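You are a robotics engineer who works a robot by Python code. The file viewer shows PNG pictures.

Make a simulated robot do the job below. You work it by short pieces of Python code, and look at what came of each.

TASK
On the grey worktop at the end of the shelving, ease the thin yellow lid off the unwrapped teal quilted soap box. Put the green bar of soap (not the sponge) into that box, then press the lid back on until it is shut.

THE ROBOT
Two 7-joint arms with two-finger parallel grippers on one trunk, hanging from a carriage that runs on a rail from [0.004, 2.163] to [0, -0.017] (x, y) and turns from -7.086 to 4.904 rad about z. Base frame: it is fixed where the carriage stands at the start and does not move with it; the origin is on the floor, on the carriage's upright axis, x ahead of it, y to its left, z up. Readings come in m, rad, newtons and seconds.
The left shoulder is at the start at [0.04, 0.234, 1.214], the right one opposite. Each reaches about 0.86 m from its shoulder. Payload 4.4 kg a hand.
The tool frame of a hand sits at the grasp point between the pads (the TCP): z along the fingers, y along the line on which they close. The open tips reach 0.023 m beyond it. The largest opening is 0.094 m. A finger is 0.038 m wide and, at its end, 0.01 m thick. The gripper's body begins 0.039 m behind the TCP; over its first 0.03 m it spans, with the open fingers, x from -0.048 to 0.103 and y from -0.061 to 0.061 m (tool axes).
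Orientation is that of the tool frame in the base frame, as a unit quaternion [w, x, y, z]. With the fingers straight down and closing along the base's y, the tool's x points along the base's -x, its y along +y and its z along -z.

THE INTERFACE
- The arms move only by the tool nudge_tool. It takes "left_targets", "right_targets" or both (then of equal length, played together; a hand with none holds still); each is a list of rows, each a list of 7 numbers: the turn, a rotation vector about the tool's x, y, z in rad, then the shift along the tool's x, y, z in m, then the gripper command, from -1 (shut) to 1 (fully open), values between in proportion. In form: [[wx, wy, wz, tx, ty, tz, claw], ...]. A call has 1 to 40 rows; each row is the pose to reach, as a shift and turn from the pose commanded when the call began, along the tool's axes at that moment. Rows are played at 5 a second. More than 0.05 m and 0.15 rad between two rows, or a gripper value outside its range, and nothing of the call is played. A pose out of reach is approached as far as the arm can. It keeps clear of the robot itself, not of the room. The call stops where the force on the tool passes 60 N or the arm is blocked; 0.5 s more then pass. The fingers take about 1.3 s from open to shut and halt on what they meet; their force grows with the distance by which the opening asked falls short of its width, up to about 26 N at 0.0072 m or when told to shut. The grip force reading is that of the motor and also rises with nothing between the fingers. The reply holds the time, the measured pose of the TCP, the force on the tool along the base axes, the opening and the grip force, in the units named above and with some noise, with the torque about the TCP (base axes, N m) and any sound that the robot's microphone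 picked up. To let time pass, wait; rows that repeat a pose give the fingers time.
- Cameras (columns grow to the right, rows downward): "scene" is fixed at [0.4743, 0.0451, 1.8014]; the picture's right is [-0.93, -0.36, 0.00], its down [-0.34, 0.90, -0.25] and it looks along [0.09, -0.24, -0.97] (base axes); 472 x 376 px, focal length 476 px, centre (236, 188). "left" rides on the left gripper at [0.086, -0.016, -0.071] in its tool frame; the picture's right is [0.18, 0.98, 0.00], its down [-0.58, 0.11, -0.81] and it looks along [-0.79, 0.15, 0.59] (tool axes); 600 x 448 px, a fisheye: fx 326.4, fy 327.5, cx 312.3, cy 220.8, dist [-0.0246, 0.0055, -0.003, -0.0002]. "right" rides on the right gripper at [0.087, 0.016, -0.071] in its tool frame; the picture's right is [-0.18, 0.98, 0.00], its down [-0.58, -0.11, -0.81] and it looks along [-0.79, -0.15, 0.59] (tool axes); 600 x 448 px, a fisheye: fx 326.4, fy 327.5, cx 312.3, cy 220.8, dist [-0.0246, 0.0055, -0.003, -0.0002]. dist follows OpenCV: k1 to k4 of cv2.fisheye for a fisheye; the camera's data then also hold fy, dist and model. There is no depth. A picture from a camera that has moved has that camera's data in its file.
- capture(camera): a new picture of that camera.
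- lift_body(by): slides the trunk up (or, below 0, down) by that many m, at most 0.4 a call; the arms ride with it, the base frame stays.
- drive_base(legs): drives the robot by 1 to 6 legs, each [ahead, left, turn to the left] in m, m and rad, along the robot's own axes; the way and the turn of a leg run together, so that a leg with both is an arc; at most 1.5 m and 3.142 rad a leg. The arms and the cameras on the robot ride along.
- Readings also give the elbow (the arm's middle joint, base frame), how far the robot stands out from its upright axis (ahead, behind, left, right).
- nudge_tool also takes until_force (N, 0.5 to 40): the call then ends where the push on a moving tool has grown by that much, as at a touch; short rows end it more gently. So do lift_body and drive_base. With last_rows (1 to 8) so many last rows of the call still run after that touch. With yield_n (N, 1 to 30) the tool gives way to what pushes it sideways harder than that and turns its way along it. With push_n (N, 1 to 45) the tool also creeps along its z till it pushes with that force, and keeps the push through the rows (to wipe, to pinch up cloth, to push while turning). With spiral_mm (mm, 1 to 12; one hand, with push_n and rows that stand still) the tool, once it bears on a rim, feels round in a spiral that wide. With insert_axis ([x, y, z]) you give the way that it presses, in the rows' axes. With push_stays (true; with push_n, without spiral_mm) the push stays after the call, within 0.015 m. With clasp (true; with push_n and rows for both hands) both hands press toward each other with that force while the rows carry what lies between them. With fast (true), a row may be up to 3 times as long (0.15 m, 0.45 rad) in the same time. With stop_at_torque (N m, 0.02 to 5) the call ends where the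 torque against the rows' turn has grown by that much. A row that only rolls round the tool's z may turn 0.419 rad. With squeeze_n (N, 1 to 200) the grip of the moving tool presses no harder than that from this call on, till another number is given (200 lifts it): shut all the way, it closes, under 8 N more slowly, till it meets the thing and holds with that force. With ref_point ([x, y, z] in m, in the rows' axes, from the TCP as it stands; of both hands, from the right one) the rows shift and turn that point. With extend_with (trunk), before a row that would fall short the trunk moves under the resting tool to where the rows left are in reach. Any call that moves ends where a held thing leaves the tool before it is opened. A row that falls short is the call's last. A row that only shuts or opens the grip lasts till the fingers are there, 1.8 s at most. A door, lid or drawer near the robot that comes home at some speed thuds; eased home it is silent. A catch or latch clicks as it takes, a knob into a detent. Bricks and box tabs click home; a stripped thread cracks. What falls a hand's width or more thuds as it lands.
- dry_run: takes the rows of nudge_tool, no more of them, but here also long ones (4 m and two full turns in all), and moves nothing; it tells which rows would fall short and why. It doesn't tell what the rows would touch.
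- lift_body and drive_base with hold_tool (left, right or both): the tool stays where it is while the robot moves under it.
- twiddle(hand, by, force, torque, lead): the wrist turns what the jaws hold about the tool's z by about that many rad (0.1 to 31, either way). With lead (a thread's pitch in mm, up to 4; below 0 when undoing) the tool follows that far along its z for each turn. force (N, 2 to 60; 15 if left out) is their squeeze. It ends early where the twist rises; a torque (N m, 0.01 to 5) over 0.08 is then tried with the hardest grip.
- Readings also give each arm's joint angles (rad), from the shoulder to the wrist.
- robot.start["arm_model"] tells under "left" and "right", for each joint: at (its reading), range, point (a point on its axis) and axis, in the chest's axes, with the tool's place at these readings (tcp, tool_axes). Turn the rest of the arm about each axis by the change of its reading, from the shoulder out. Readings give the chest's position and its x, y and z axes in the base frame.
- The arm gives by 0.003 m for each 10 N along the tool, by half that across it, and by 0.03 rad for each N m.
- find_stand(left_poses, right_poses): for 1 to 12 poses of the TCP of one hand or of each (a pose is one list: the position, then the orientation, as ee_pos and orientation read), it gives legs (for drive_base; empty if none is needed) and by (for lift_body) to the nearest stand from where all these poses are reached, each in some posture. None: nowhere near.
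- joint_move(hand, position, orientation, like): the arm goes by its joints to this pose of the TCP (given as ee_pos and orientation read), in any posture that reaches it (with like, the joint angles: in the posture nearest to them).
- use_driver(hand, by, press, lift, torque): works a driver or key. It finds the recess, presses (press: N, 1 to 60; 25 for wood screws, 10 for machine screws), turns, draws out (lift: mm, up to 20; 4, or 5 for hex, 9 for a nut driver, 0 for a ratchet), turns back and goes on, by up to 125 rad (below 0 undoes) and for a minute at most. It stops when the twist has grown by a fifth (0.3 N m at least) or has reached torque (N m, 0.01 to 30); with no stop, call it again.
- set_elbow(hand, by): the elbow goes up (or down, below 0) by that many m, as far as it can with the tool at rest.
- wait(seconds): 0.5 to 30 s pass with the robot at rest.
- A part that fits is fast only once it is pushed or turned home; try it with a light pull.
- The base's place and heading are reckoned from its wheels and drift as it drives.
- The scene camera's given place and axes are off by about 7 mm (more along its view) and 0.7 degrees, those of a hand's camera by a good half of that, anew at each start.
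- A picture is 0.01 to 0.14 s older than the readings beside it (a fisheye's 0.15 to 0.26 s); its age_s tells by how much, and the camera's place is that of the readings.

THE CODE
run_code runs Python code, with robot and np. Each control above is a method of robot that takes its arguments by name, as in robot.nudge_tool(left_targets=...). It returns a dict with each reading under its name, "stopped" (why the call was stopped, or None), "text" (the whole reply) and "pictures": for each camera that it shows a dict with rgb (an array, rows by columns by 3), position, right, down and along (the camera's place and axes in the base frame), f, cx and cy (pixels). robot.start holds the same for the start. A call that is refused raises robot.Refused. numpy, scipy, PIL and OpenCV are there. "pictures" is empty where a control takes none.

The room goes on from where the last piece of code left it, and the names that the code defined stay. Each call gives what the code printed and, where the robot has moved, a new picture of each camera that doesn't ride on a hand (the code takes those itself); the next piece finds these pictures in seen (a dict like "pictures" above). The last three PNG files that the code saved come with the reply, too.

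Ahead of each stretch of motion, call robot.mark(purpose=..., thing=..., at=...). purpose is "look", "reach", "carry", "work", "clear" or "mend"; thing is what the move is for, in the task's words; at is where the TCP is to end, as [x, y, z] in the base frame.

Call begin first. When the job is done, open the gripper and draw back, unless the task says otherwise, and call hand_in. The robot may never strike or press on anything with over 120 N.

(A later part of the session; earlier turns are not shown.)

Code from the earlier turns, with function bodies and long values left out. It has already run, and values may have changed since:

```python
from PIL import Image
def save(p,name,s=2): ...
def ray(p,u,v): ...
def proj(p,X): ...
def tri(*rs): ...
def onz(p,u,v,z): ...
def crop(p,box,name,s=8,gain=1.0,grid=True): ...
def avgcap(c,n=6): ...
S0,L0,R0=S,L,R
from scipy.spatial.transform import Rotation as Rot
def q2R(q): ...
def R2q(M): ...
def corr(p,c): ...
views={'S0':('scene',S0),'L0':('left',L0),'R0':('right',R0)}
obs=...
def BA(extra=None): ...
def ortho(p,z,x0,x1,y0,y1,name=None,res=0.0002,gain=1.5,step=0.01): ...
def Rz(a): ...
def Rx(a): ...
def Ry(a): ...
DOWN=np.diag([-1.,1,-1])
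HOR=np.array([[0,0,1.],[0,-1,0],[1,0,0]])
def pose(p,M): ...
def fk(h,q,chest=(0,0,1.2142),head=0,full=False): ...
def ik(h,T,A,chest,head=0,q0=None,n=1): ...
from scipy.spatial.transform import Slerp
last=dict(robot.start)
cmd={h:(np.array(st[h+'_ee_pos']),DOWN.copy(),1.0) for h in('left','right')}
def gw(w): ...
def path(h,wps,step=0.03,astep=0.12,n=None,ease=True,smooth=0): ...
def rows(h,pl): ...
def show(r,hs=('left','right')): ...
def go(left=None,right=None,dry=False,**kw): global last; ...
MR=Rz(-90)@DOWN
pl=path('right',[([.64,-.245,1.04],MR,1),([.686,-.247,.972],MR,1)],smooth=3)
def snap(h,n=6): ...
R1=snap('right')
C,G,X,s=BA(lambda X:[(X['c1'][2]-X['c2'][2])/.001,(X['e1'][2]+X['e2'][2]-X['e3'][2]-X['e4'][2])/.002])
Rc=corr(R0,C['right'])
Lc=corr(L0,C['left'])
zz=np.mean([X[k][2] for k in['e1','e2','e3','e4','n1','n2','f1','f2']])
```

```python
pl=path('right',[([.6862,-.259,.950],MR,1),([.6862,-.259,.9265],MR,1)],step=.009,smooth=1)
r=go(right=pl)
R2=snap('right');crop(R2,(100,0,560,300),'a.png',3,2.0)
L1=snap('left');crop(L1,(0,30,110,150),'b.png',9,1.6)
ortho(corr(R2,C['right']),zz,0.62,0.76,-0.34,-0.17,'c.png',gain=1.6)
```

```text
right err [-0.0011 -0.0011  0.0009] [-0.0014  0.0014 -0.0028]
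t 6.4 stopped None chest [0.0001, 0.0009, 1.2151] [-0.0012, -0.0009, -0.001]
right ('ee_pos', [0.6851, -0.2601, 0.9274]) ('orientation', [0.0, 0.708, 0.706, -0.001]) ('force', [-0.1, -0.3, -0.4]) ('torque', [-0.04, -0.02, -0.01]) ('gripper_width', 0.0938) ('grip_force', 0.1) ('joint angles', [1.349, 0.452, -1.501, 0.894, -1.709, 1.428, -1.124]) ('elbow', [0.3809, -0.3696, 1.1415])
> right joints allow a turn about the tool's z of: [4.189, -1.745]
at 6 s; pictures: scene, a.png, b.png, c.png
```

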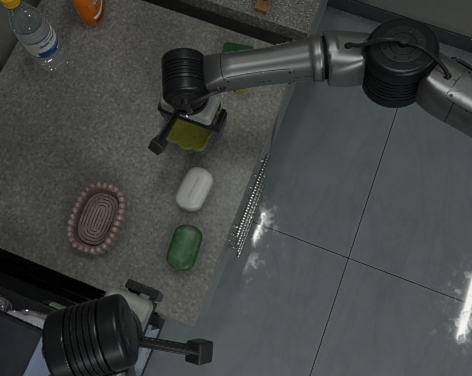

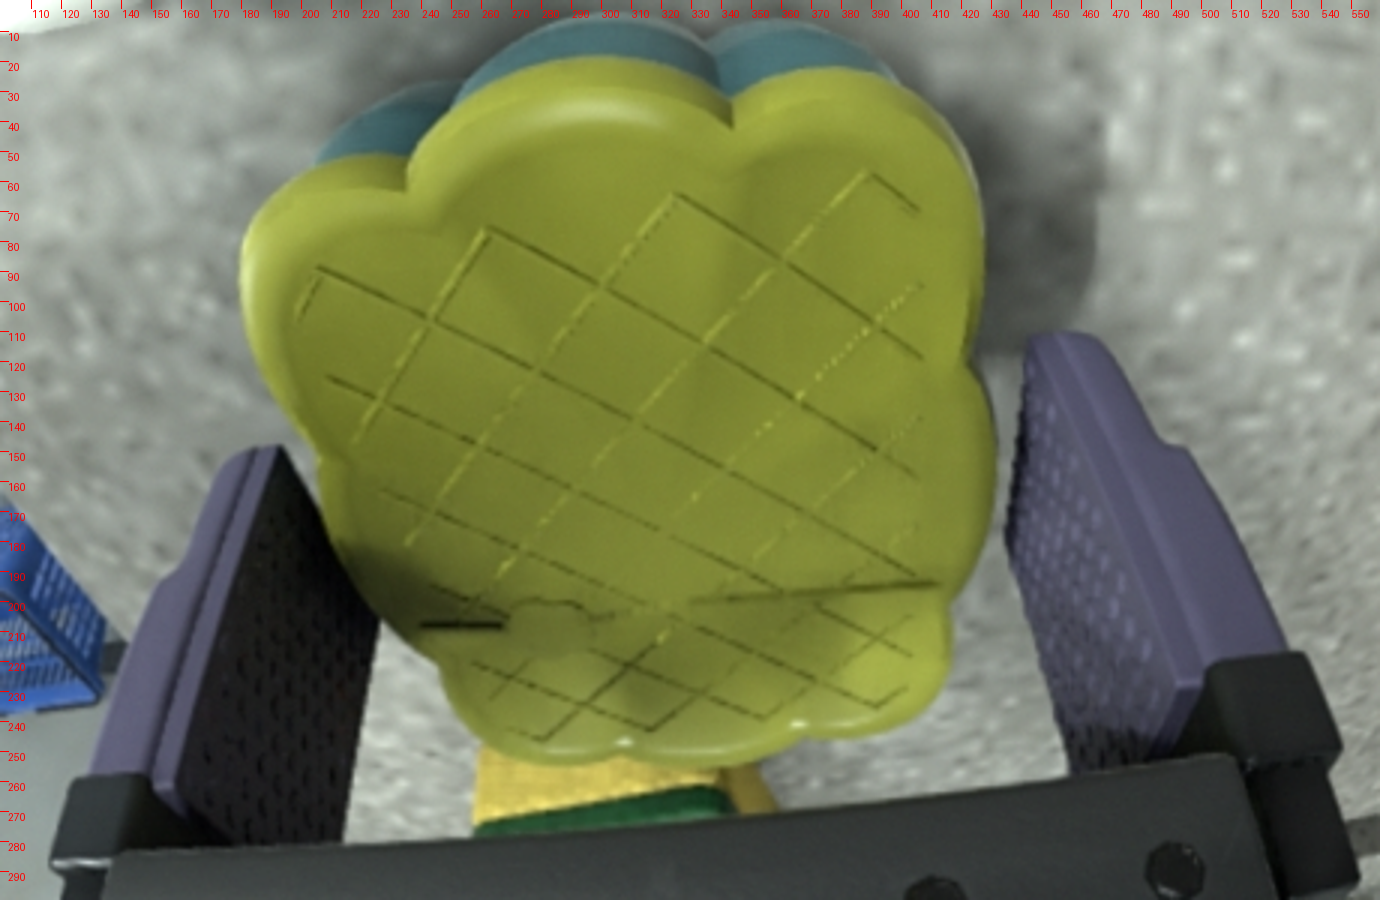

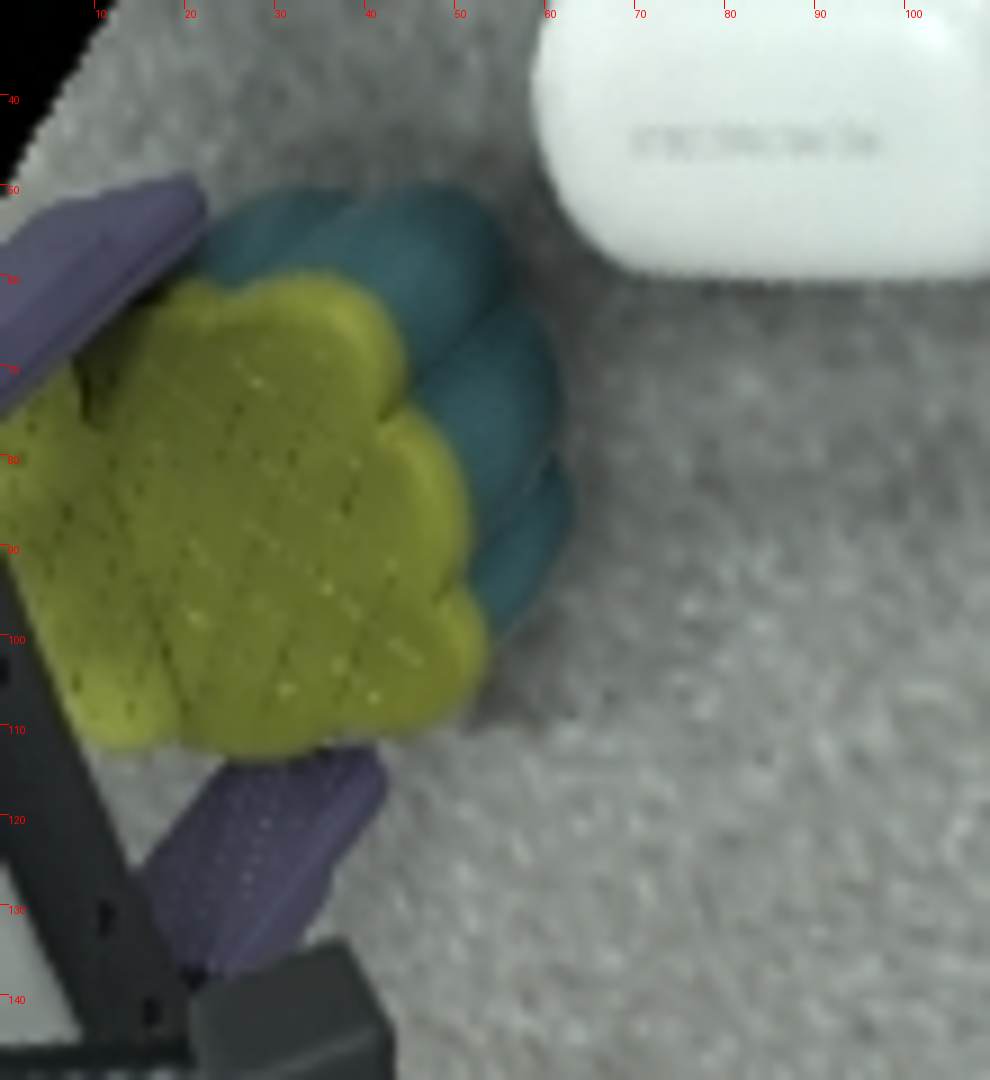

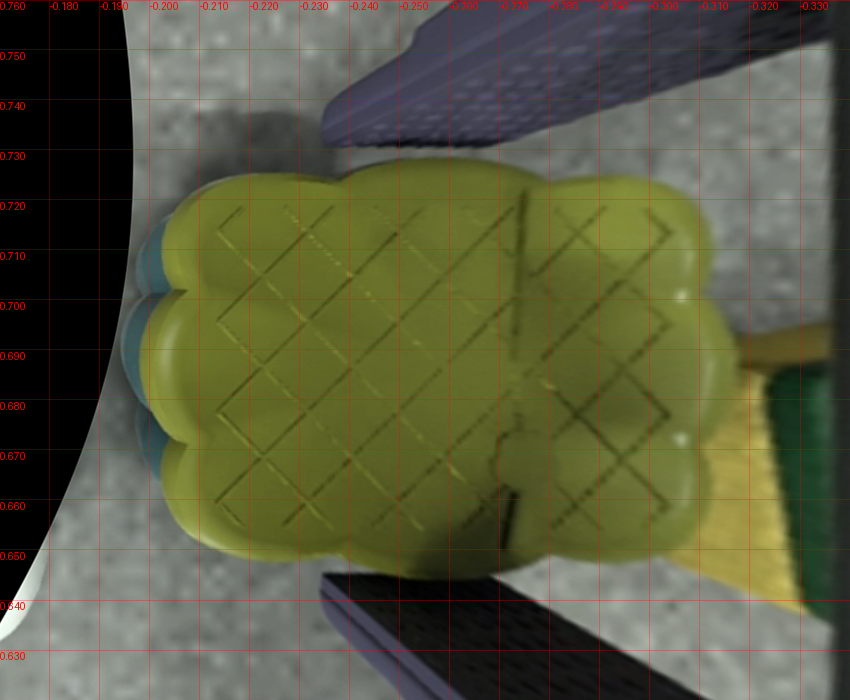

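```python
robot.mark(purpose='work',thing='thin yellow lid',at=[.686,-.259,.95])
p0=cmd['right'][0]
r=go(right=[(p0,MR,-1)],squeeze_n=16)
R3=snap('right')
if 0.075<r['right_gripper_width']<0.09:
    r=go(right=path('right',[(p0+[0,0,.022],MR,-1)],step=.005))
    R4=snap('right');crop(R4,(100,0,560,300),'a.png',3,2.0)
    L2=snap('left');crop(L2,(0,30,110,150),'b.png',9,1.6)
```

```text
right err [-0.0011 -0.0011  0.0008] [-0.0014  0.0014 -0.0028]
t 7.4 stopped None chest [0.0001, 0.0009, 1.2151] [-0.0012, -0.0009, -0.001]
right ('ee_pos', [0.6851, -0.2601, 0.9273]) ('orientation', [0.0, 0.708, 0.706, -0.001]) ('force', [-0.5, 0.4, -0.5]) ('torque', [0.01, 0.05, -0.02]) ('gripper_width', 0.0808) ('grip_force', 14.5) ('joint angles', [1.349, 0.452, -1.501, 0.894, -1.709, 1.428, -1.124]) ('elbow', [0.3809, -0.3696, 1.1415])
> right joints allow a turn about the tool's z of: [4.189, -1.745]
right err [ 0.     -0.0016  0.0016] [-0.0014  0.0014 -0.0028]
t 9.1 stopped None chest [0.0001, 0.0009, 1.2151] [-0.0012, -0.0009, -0.001]
right ('ee_pos', [0.6862, -0.2606, 0.9501]) ('orientation', [0.0, 0.708, 0.706, -0.001]) ('force', [0.1, -0.3, 0.1]) ('torque', [-0.03, 0.0, -0.03]) ('gripper_width', 0.0813) ('grip_force', 0.1) ('joint angles', [1.381, 0.468, -1.496, 0.923, -1.7, 1.463, -1.112]) ('elbow', [0.3838, -0.3758, 1.1541])
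> right joints allow a turn about the tool's z of: [4.189, -1.745]
at 12 s; pictures: scene, a.png, b.png
```

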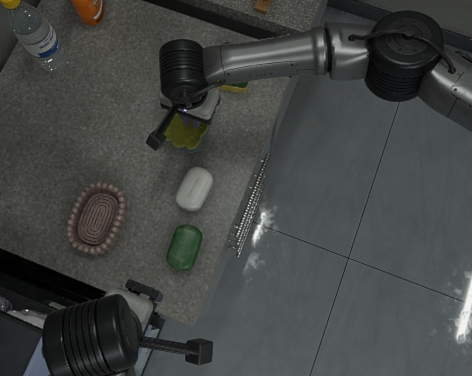

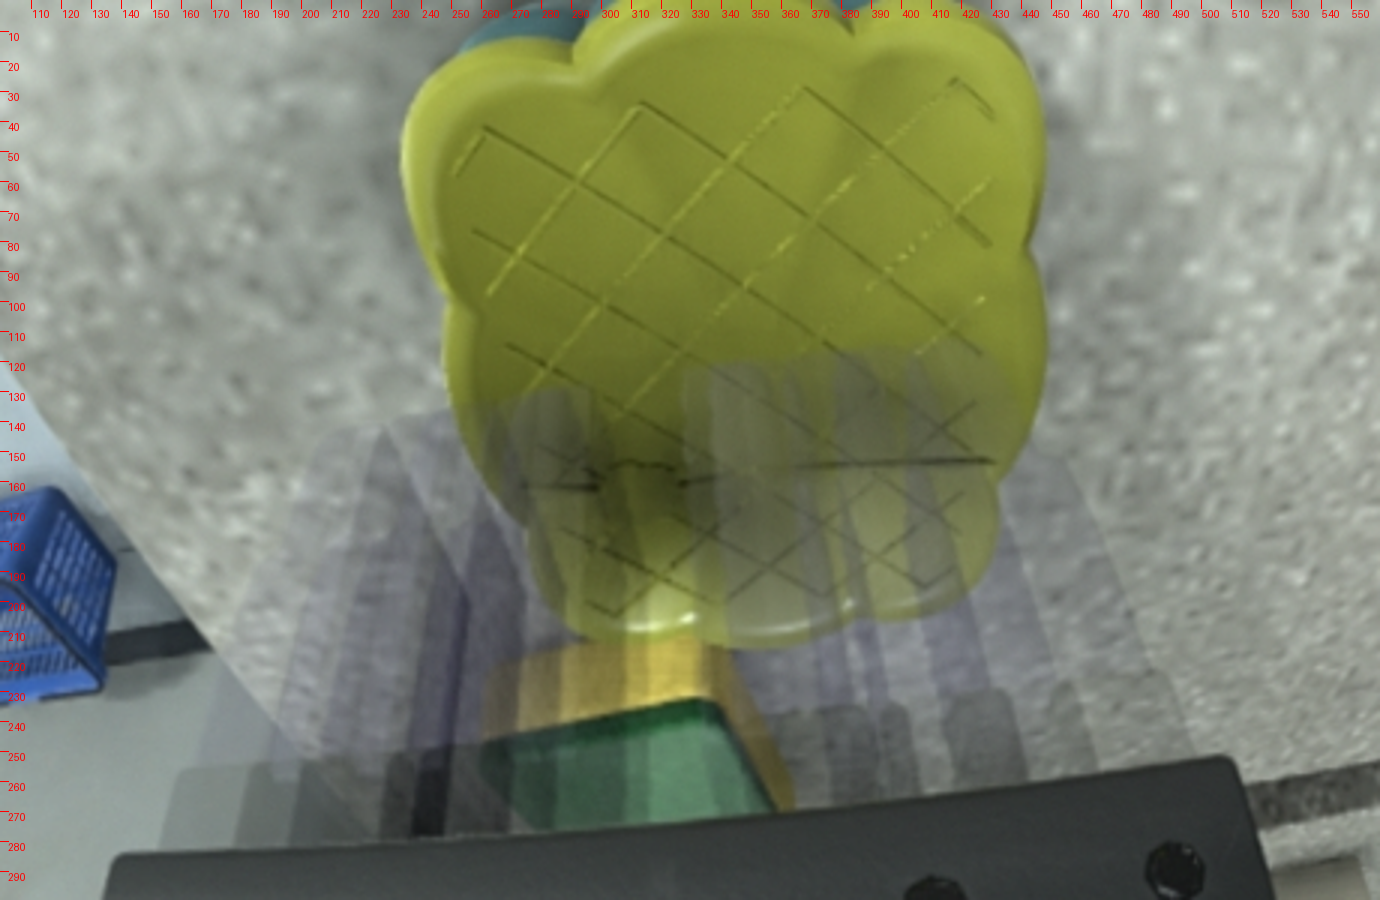

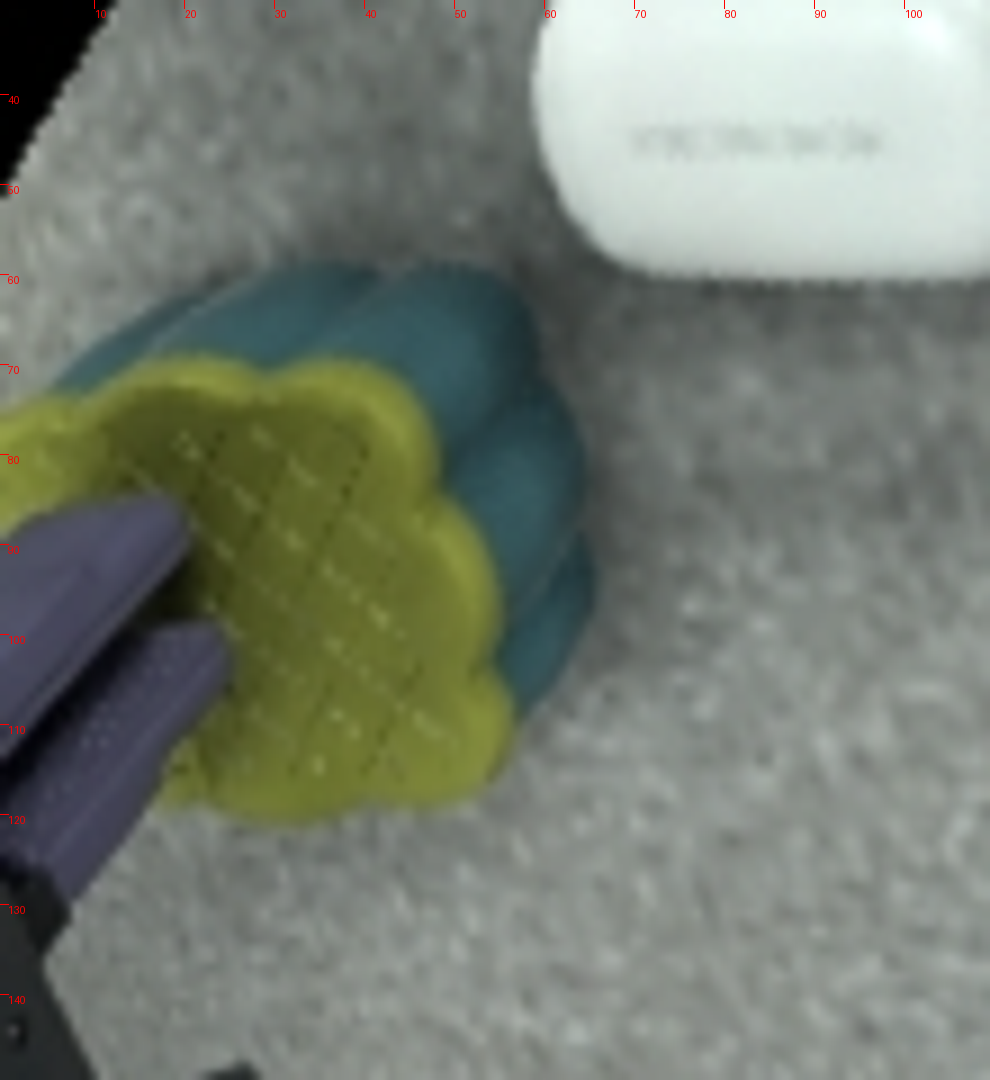

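```python
crop(R3,(100,0,560,300),'a.png',3,2.0)
R5=snap('right');crop(R5,(100,0,560,300),'b.png',3,2.0)
im1=ortho(corr(R3,C['right']),zz,0.62,0.76,-0.34,-0.17,gain=1.6)
im2=ortho(corr(R5,C['right']),zz,0.62,0.76,-0.34,-0.17,gain=1.6)
Image.fromarray(np.hstack([np.array(im1),np.array(im2)])).save('c.png')
print(r['text'])
```

```text
time_s: 9.1
left_ee_pos: [0.5979, 0.1206, 1.1347]
left_orientation: [0.0, 0.001, 1.0, 0.0]
left_force: [-0.4, 0.3, 0.3]
left_torque: [0.0, 0.01, -0.01]
left_gripper_width: 0.0942
left_grip_force: 0.1
left_joint angles: [1.393, 0.365, -1.028, 1.403, 1.306, -2.004, 0.935]
left_elbow: [0.3976, 0.3448, 1.1659]
right_ee_pos: [0.6862, -0.2606, 0.9501]
right_orientation: [0.0, 0.708, 0.706, -0.001]
right_force: [0.1, -0.3, 0.1]
right_torque: [-0.03, 0.0, -0.03]
right_gripper_width: 0.0813
right_grip_force: 0.1
right_joint angles: [1.381, 0.468, -1.496, 0.923, -1.7, 1.463, -1.112]
right_elbow: [0.3838, -0.3758, 1.1541]
right joints allow a turn about the tool's z of: [4.189, -1.745]
trunk travel left (down, up): [-0.351, 0.419]
robot x, y, heading: [-0.0012, -0.0009, -0.001]
stands out: [0.741, 0.094, 0.426, 0.445]
chest position: [0.0001, 0.0009, 1.2151]
chest axes: [[1.0, 0.0, 0.0], [0.0, 1.0, 0.0], [0.0, 0.0, 1.0]]
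at 12 s; pictures: a.png, b.png, c.png
```

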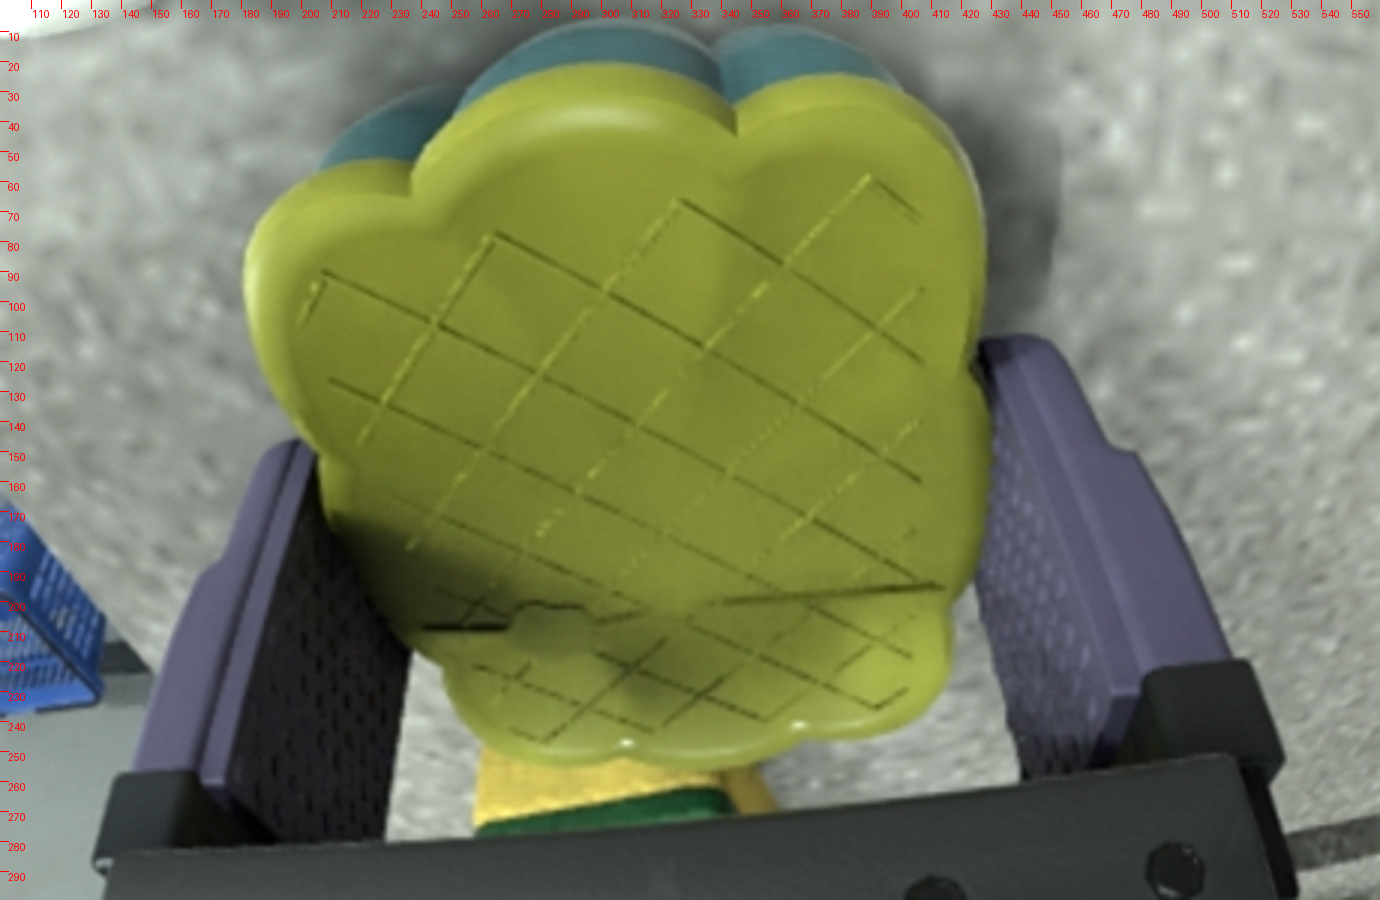

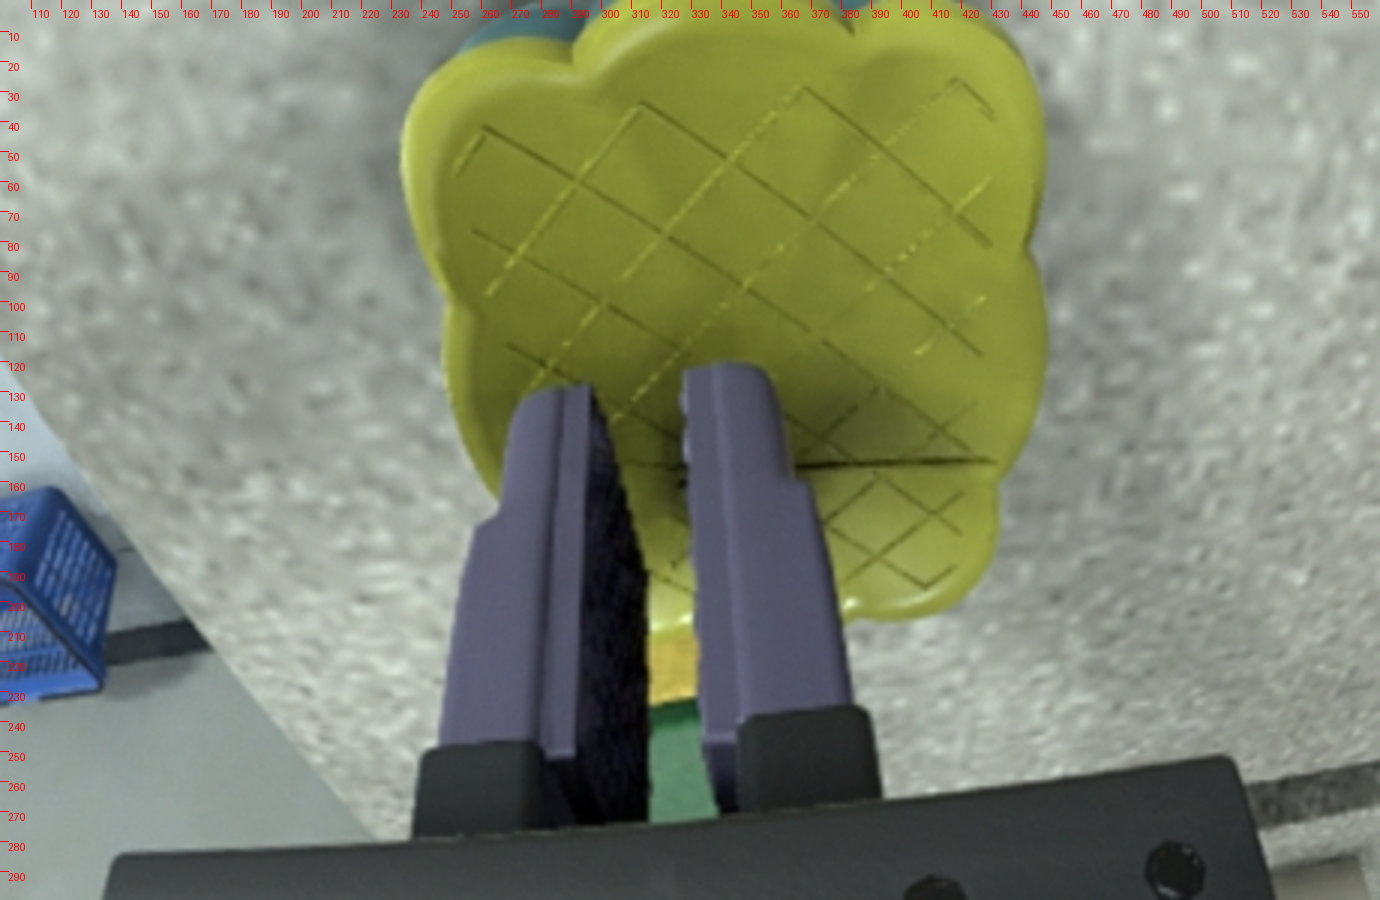

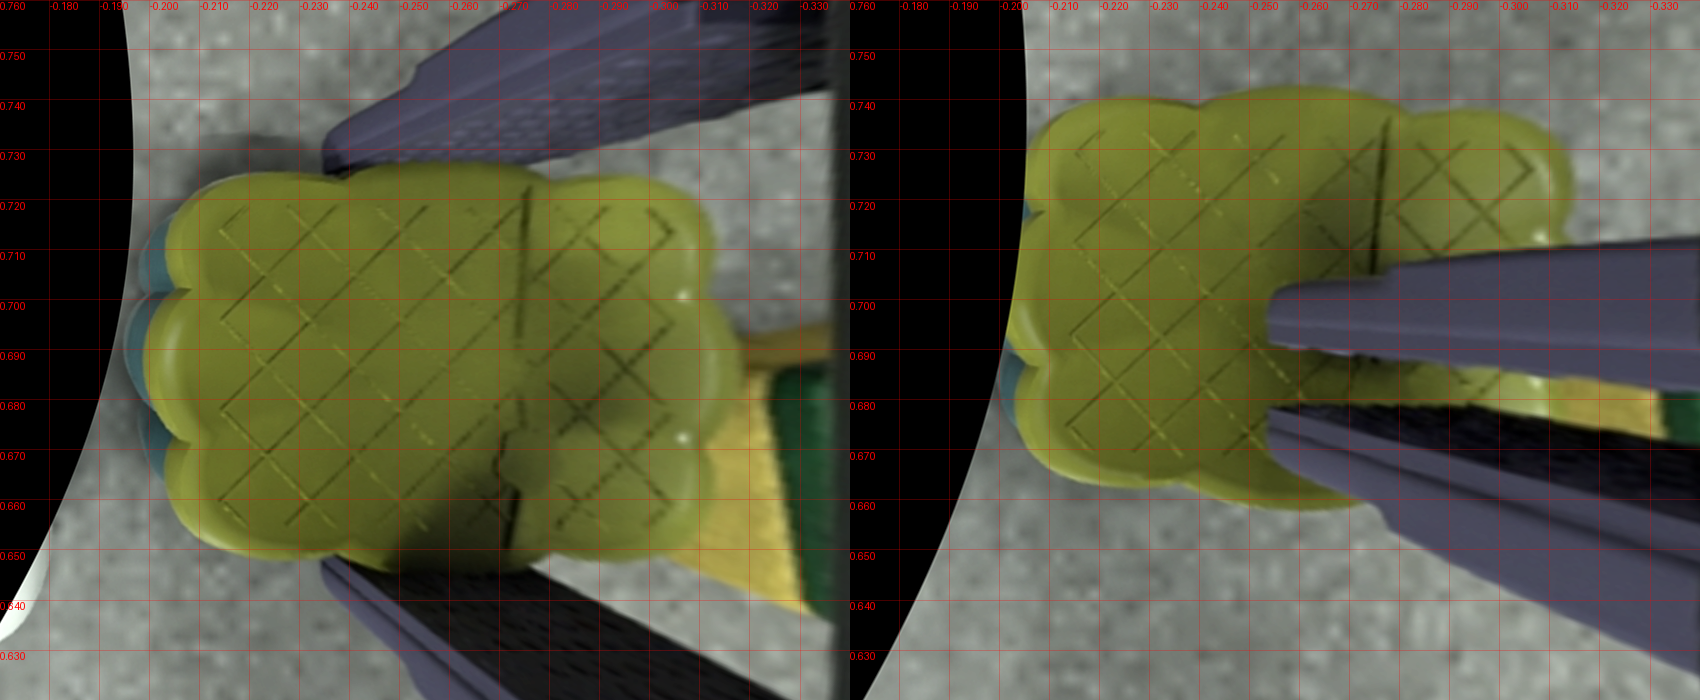

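```python
robot.mark(purpose='mend',thing='teal soap box',at=[.700,-.259,.92])
MR2=Rz(-91.7)@DOWN
p=cmd['right'][0]
pl=[(p+(np.array([.7002,-.2578,.947])-p)*k/8,Rz(-90-1.7*k/8)@DOWN,1.0) for k in range(1,9)]
r=go(right=pl,squeeze_n=200)
R6=snap('right',3)
ortho(corr(R6,C['right']),zz,0.63,0.77,-0.34,-0.17,'a.png',gain=1.6)
```

```text
right err [ 0.0006 -0.0011  0.001 ] [ 0.0001  0.0057 -0.0014]
t 13.7 stopped None chest [0.0001, 0.001, 1.2151] [-0.0012, -0.0009, -0.001]
right ('ee_pos', [0.7008, -0.2589, 0.948]) ('orientation', [-0.002, 0.718, 0.696, -0.002]) ('force', [0.3, 0.3, 0.3]) ('torque', [0.04, -0.01, 0.01]) ('gripper_width', 0.094) ('grip_force', 0.0) ('joint angles', [1.386, 0.405, -1.492, 0.794, -1.695, 1.459, -1.15]) ('elbow', [0.391, -0.3485, 1.1525])
> right joints allow a turn about the tool's z of: [4.189, -1.745]
at 14 s; pictures: scene, a.png
```

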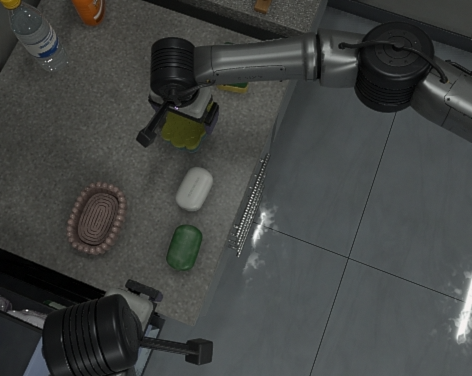

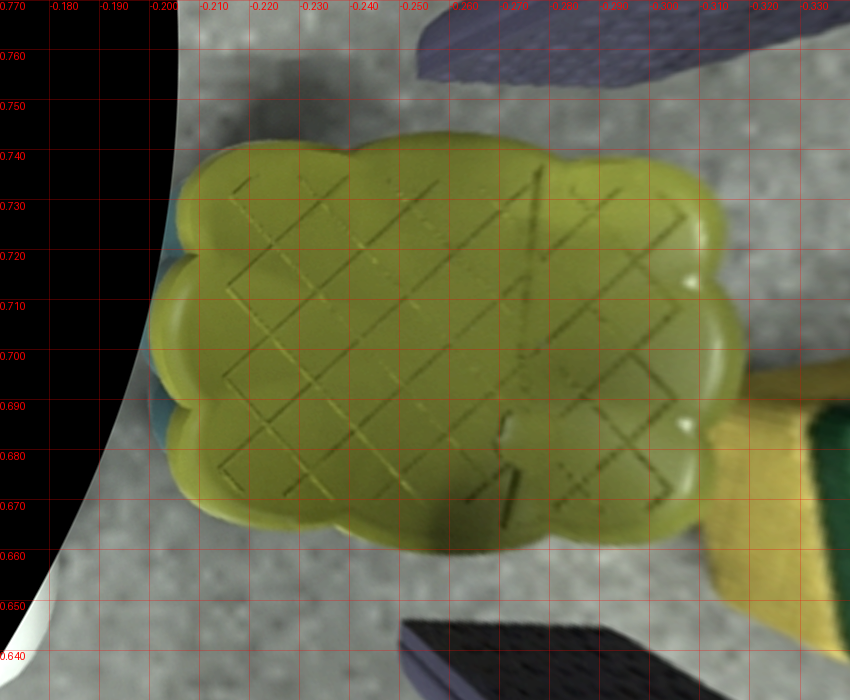

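```python
MR2=Rz(-92.4)@DOWN
p0=np.array([.7005,-.2587,.9185])
r=go(right=path('right',[(p0,MR2,1)],step=.008)+[(p0,MR2,gw(.077))]*5)
R7=snap('right',3);crop(R7,(100,0,560,300),'a.png',3,2.0)
L3=snap('left',3);crop(L3,(0,30,110,150),'b.png',9,1.6)
```

```text
right err [-0.0002 -0.0008  0.0007] [ 0.0015  0.0042 -0.0005]
t 16.7 stopped None chest [0.0002, 0.0009, 1.2151] [-0.0012, -0.0009, -0.001]
right ('ee_pos', [0.7003, -0.2595, 0.9192]) ('orientation', [-0.002, 0.722, 0.692, -0.001]) ('force', [-0.1, 0.2, 0.1]) ('torque', [0.01, -0.04, -0.01]) ('gripper_width', 0.081) ('grip_force', 14.7) ('joint angles', [1.347, 0.382, -1.497, 0.742, -1.702, 1.414, -1.169]) ('elbow', [0.3906, -0.345, 1.1363])
> right joints allow a turn about the tool's z of: [4.189, -1.745]
at 17 s; pictures: scene, a.png, b.png
```

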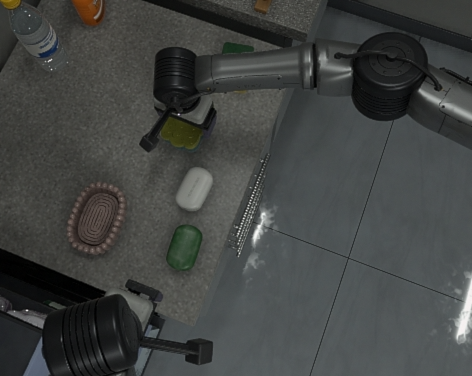

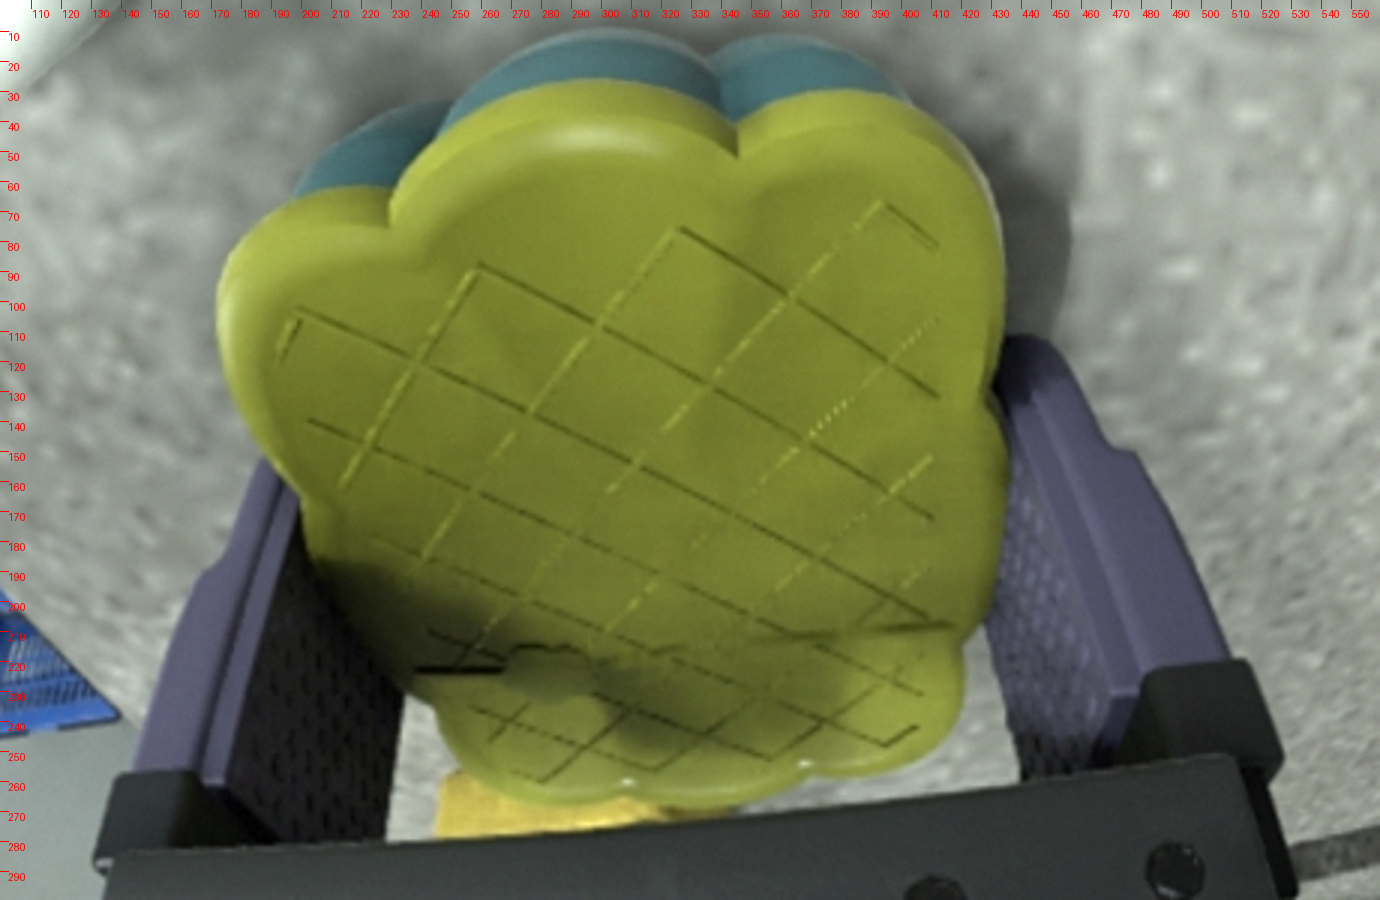

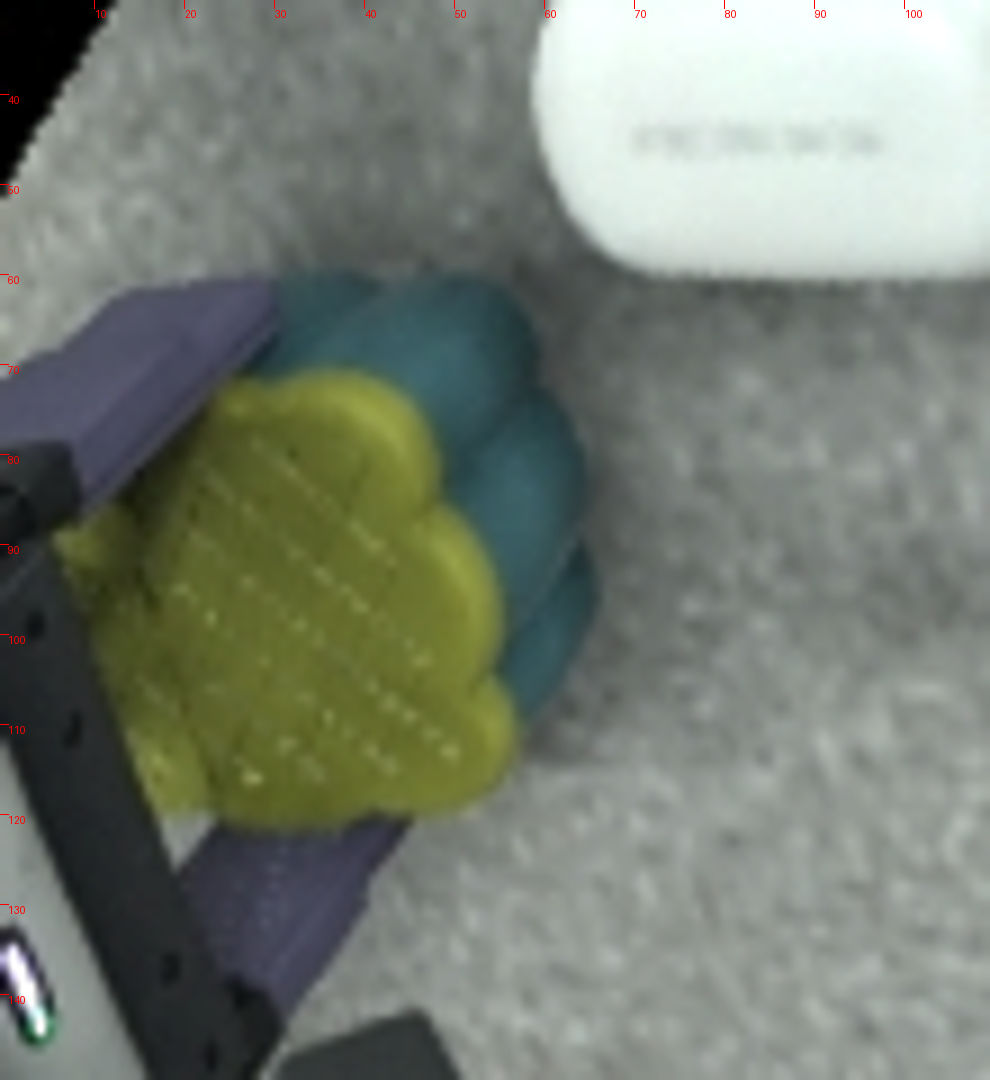

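```python
robot.mark(purpose='carry',thing='teal soap box',at=[.615,-.27,.92])
gR=gw(.077)
r=go(right=path('right',[(p0+[0,0,.008],MR2,gR)],n=3))
R8=snap('right',3);crop(R8,(100,0,560,300),'a.png',3,2.0)
L4=snap('left',3);crop(L4,(0,30,110,150),'b.png',9,1.6)
```

```text
right err [ 0.0005 -0.0006 -0.0008] [ 0.0001  0.0057 -0.0005]
t 17.6 stopped None chest [0.0001, 0.0009, 1.2151] [-0.0012, -0.0009, -0.001]
right ('ee_pos', [0.701, -0.2593, 0.9257]) ('orientation', [-0.002, 0.722, 0.692, -0.002]) ('force', [0.3, 0.1, -1.1]) ('torque', [0.01, 0.0, -0.02]) ('gripper_width', 0.081) ('grip_force', 14.2) ('joint angles', [1.356, 0.387, -1.496, 0.757, -1.7, 1.426, -1.161]) ('elbow', [0.3918, -0.3469, 1.1408])
> right joints allow a turn about the tool's z of: [4.189, -1.745]
at 18 s; pictures: scene, a.png, b.png
```

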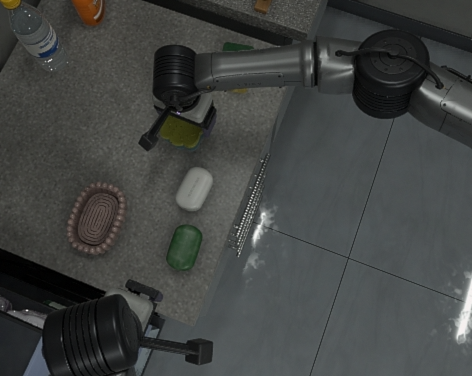

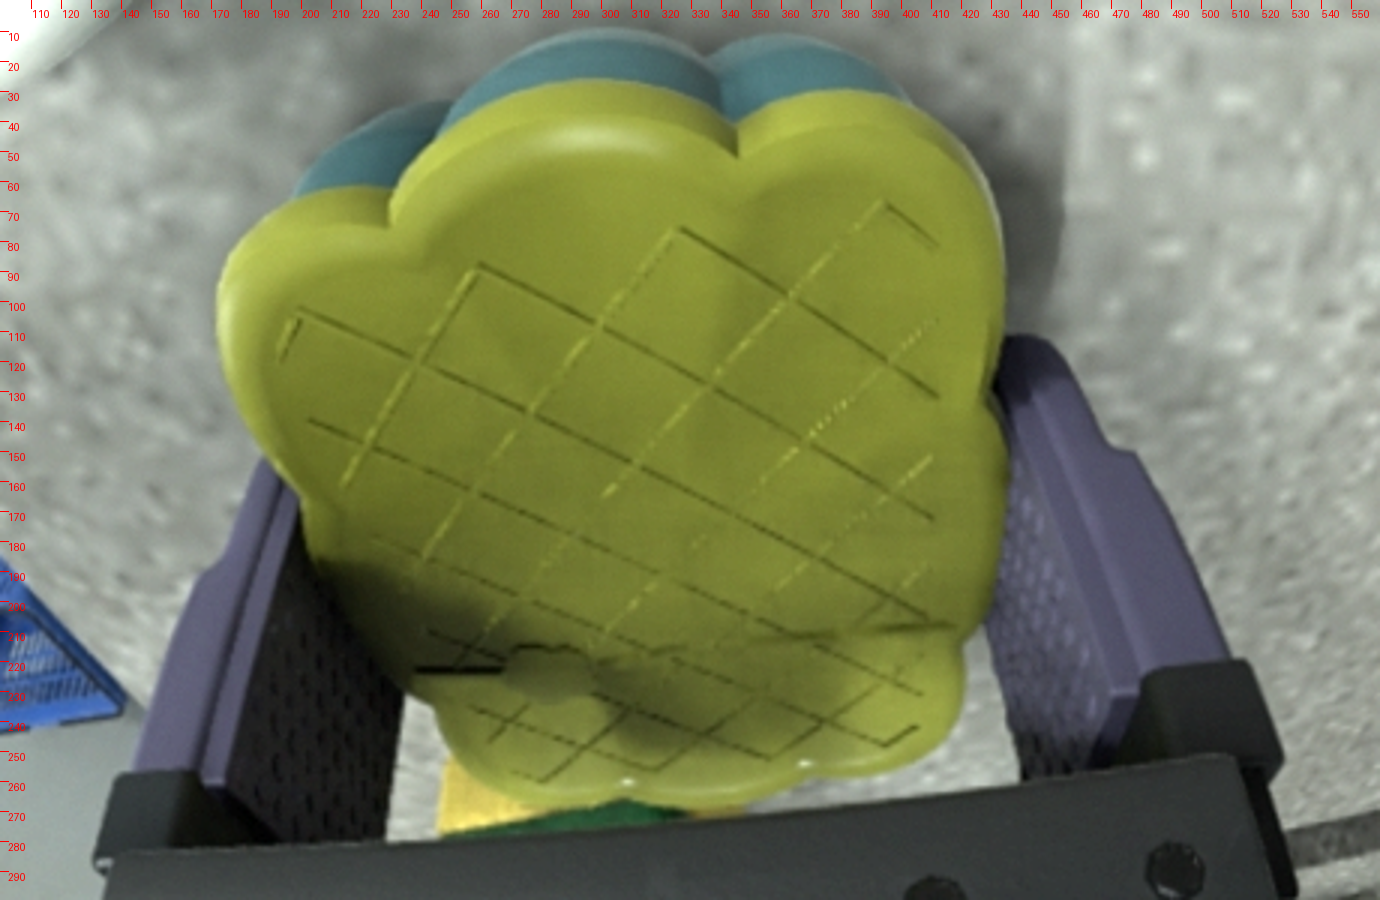

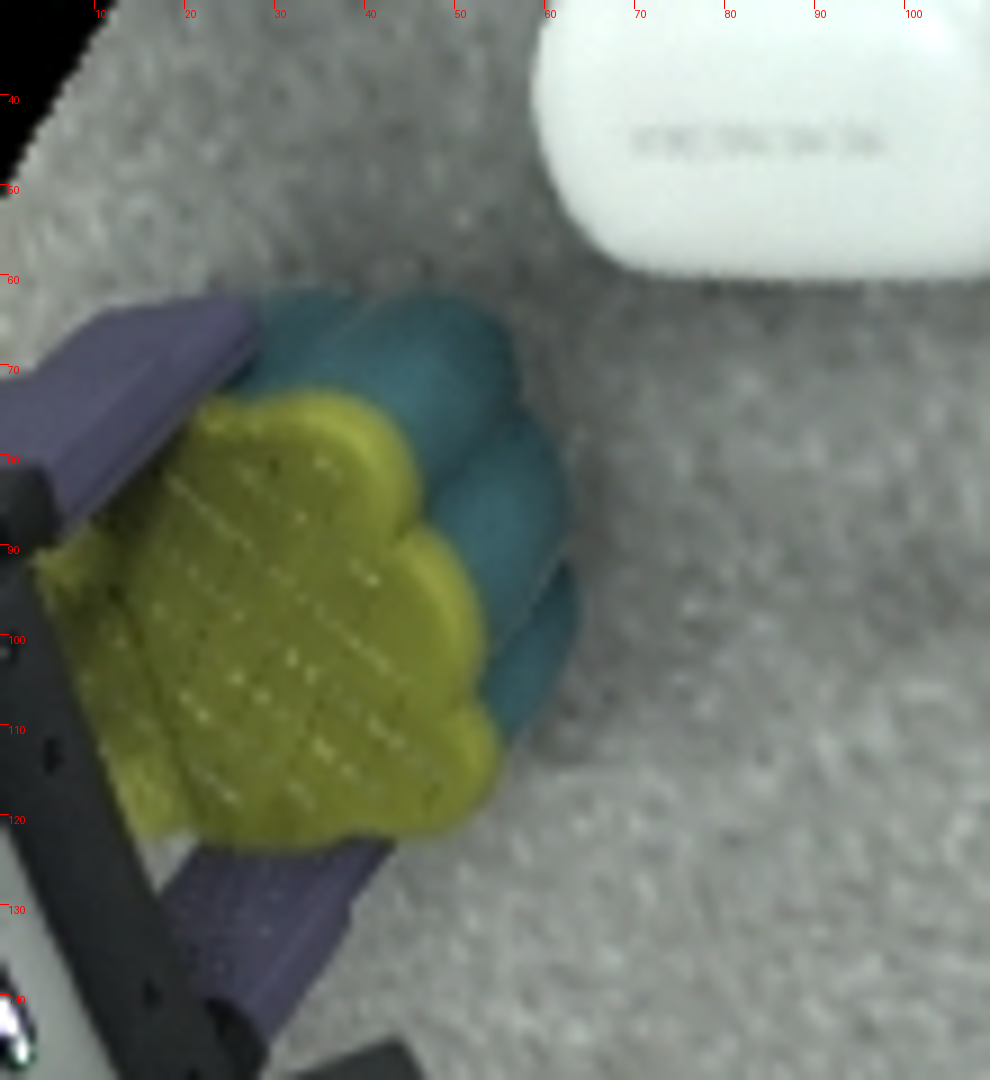

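```python
MR3=Rz(-180)@DOWN
B=np.array([.615,-.265])
plr=path('right',[([.66,-.264,.929],Rz(-135)@DOWN,gR),([.615,-.265,.9255],MR3,gR)],n=28,smooth=2)
pll=path('left',[([.52,0.0,1.04],Slerp([0,1],Rot.from_matrix([DOWN,Rz(20)@HOR]))(.55).as_matrix(),1),([.495,-.08,.925],Rz(20)@HOR,1)],n=28,smooth=6)
go(left=pll,right=plr,dry=True)
q=np.array(last['left_joint angles'])
for p,M,g in pll[::2]+pll[-1:]:
    e,q=ik('left',p,M,np.array([0,0,1.215]),0,q0=q)[0]
    print(p,round(e,4),q.round(2),'cam',p+M@[.1,-.016,-.075],'wrist',p+M@[0,0,-.162])
print(max(Rot.from_matrix(a[1].T@b[1]).magnitude() for a,b in zip(pll,pll[1:])))
for hd in range(0,-21,-4):
    print(hd,ik('right',plr[-1][0],MR3,np.array([0,0,1.215]),hd,q0=[1.2,.4,-1.4,1.1,-1.8,1.5,.5])[0])
for p in ([.48,-.265,.886],[.53,-.265,.886],[.58,-.265,.886]):
    e,q=ik('left',np.array(p),HOR,np.array([0,0,1.215]),-20,q0=q)[0];print(e,q)
```

```text
every row is in reach
[0.596  0.1177 1.1325] 0.0 [ 1.41  0.37 -1.06  1.41  1.32 -2.    0.94] cam [0.496  0.102  1.2075] wrist [0.5964 0.1154 1.2945]
[0.5907 0.1095 1.1261] 0.0 [ 1.44  0.36 -1.15  1.41  1.34 -2.    0.9 ] cam [0.4906 0.0956 1.2013] wrist [0.5925 0.0961 1.2875]
[0.5823 0.0964 1.1158] 0.0 [ 1.51  0.33 -1.3   1.41  1.38 -2.    0.83] cam [0.4823 0.0856 1.1917] wrist [0.5847 0.0629 1.2743]
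[0.5711 0.0792 1.1022] 0.0 [ 1.59  0.26 -1.5   1.42  1.41 -2.    0.72] cam [0.4719 0.0723 1.1796] wrist [0.5701 0.0186 1.2525]
[0.5587 0.06   1.0871] 0.0 [ 1.66  0.18 -1.68  1.42  1.42 -2.    0.61] cam [0.4611 0.0567 1.1668] wrist [ 0.5489 -0.0259  1.2242]
[0.5461 0.0404 1.0717] 0.0 [ 1.71  0.08 -1.84  1.44  1.41 -2.    0.5 ] cam [0.4508 0.04   1.1541] wrist [ 0.5229 -0.0659  1.1917]
[0.5338 0.0209 1.056 ] 0.0 [ 1.75 -0.03 -1.98  1.45  1.39 -2.    0.39] cam [0.4412 0.0223 1.1415] wrist [ 0.4933 -0.0997  1.1563]
[0.5232 0.0023 1.0386] 0.0 [ 1.76 -0.13 -2.09  1.46  1.34 -2.    0.27] cam [0.4338 0.0044 1.1273] wrist [ 0.463  -0.1255  1.1178]
[ 0.5158 -0.0147  1.0181] 0.0 [ 1.77 -0.24 -2.22  1.47  1.28 -1.97  0.14] cam [ 0.4296 -0.0131  1.11  ] wrist [ 0.4345 -0.1422  1.0763]
[ 0.5104 -0.0308  0.9957] 0.0 [ 1.73 -0.32 -2.31  1.47  1.16 -1.98 -0.  ] cam [ 0.4274 -0.0308  1.0905] wrist [ 0.4081 -0.1503  1.0342]
[ 0.5055 -0.0464  0.9733] 0.0 [ 1.68 -0.37 -2.38  1.47  1.01 -1.98 -0.16] cam [ 0.4254 -0.049   1.0705] wrist [ 0.3837 -0.1509  0.995 ]
[ 0.5011 -0.0604  0.9532] 0.0 [ 1.61 -0.39 -2.43  1.49  0.82 -1.99 -0.34] cam [ 0.4232 -0.0663  1.0521] wrist [ 0.3633 -0.145   0.9624]
[ 0.4978 -0.071   0.9379] 0.0 [ 1.56 -0.39 -2.45  1.49  0.67 -1.99 -0.49] cam [ 0.4212 -0.0797  1.0376] wrist [ 0.3506 -0.1387  0.9408]
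[ 0.4957 -0.0776  0.9284] 0.0 [ 1.53 -0.39 -2.46  1.49  0.58 -1.98 -0.57] cam [ 0.4197 -0.0879  1.0284] wrist [ 0.3443 -0.1351  0.9288]
[ 0.495 -0.08   0.925] 0.0 [ 1.52 -0.39 -2.46  1.49  0.56 -1.98 -0.59] cam [ 0.4191 -0.0906  1.025 ] wrist [ 0.3428 -0.1354  0.925 ]
0.12946891506064867
0 (np.float64(2.06000473842994e-06), array([ 1.2303,  0.6568, -1.3581,  1.3326, -1.8312,  1.508 ,  0.6553]))
-4 (np.float64(8.184254907087694e-07), array([ 1.2437,  0.5443, -1.3588,  1.246 , -1.8468,  1.5178,  0.6096]))
-8 (np.float64(1.6886775047092667e-07), array([ 1.2698,  0.4325, -1.3866,  1.1514, -1.8419,  1.5092,  0.5624]))
-12 (np.float64(3.3461971523242413e-07), array([ 1.2869,  0.3166, -1.4009,  1.0467, -1.8434,  1.5036,  0.507 ]))
-16 (np.float64(2.269973315157927e-06), array([ 1.302 ,  0.1958, -1.4134,  0.9285, -1.8435,  1.4948,  0.4431]))
-20 (np.float64(6.548653659670249e-06), array([ 1.3155,  0.0666, -1.4234,  0.7895, -1.8425,  1.4823,  0.367 ]))
2.7273559373399207e-06 [ 1.386  -0.3765 -2.4847  1.2282  0.4447 -1.8344 -0.6783]
1.038950788268255e-06 [ 1.3788 -0.3377 -2.4927  1.1188  0.4072 -1.7106 -0.7148]
2.1196118491289206e-06 [ 1.3542 -0.312  -2.4986  0.9717  0.3734 -1.5716 -0.7552]
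at 18 s; pictures: scene
```

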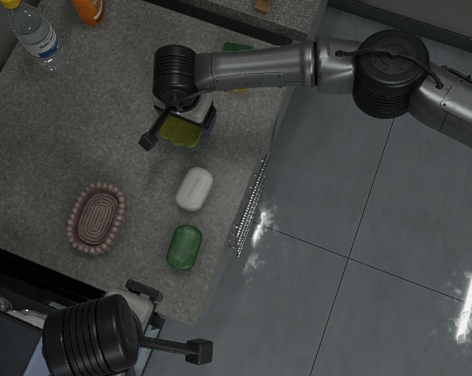

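```python
robot.mark(purpose='carry',thing='teal soap box',at=[.615,-.265,.925])
r=go(left=pll,right=plr)
R9=snap('right',3);crop(R9,(0,0,600,300),'a.png',2,2.0)
L5=snap('left',3);crop(L5,(0,0,600,300),'b.png',2,1.6)
```

```text
left err [0.0001 0.0003 0.0001] [-0.003   0.0009 -0.0023]
right err [ 0.0011 -0.0021  0.0013] [0.002 0.    0.004]
t 23.7 stopped None chest [0.0006, 0.0002, 1.214] [-0.0012, -0.0009, -0.001]
left ('ee_pos', [0.4951, -0.0797, 0.9251]) ('orientation', [-0.121, 0.697, 0.123, 0.696]) ('force', [-0.5, -0.2, -0.1]) ('torque', [0.0, -0.06, 0.0]) ('gripper_width', 0.0942) ('grip_force', 0.1) ('joint angles', [1.504, -0.363, -2.429, 1.494, 0.518, -1.997, -0.616]) ('elbow', [0.3812, 0.0816, 1.1676])
right ('ee_pos', [0.6161, -0.2671, 0.9268]) ('orientation', [-0.001, 1.0, 0.002, 0.0]) ('force', [-0.2, -0.6, 0.5]) ('torque', [0.01, -0.02, 0.02]) ('gripper_width', 0.081) ('grip_force', 14.6) ('joint angles', [1.295, 0.668, -1.464, 1.333, -1.765, 1.456, 0.663]) ('elbow', [0.3426, -0.4435, 1.1304])
> left joints allow a turn about the tool's z of: [2.443, -3.665]
> right joints allow a turn about the tool's z of: [2.269, -3.665]
at 24 s; pictures: scene, a.png, b.png
```

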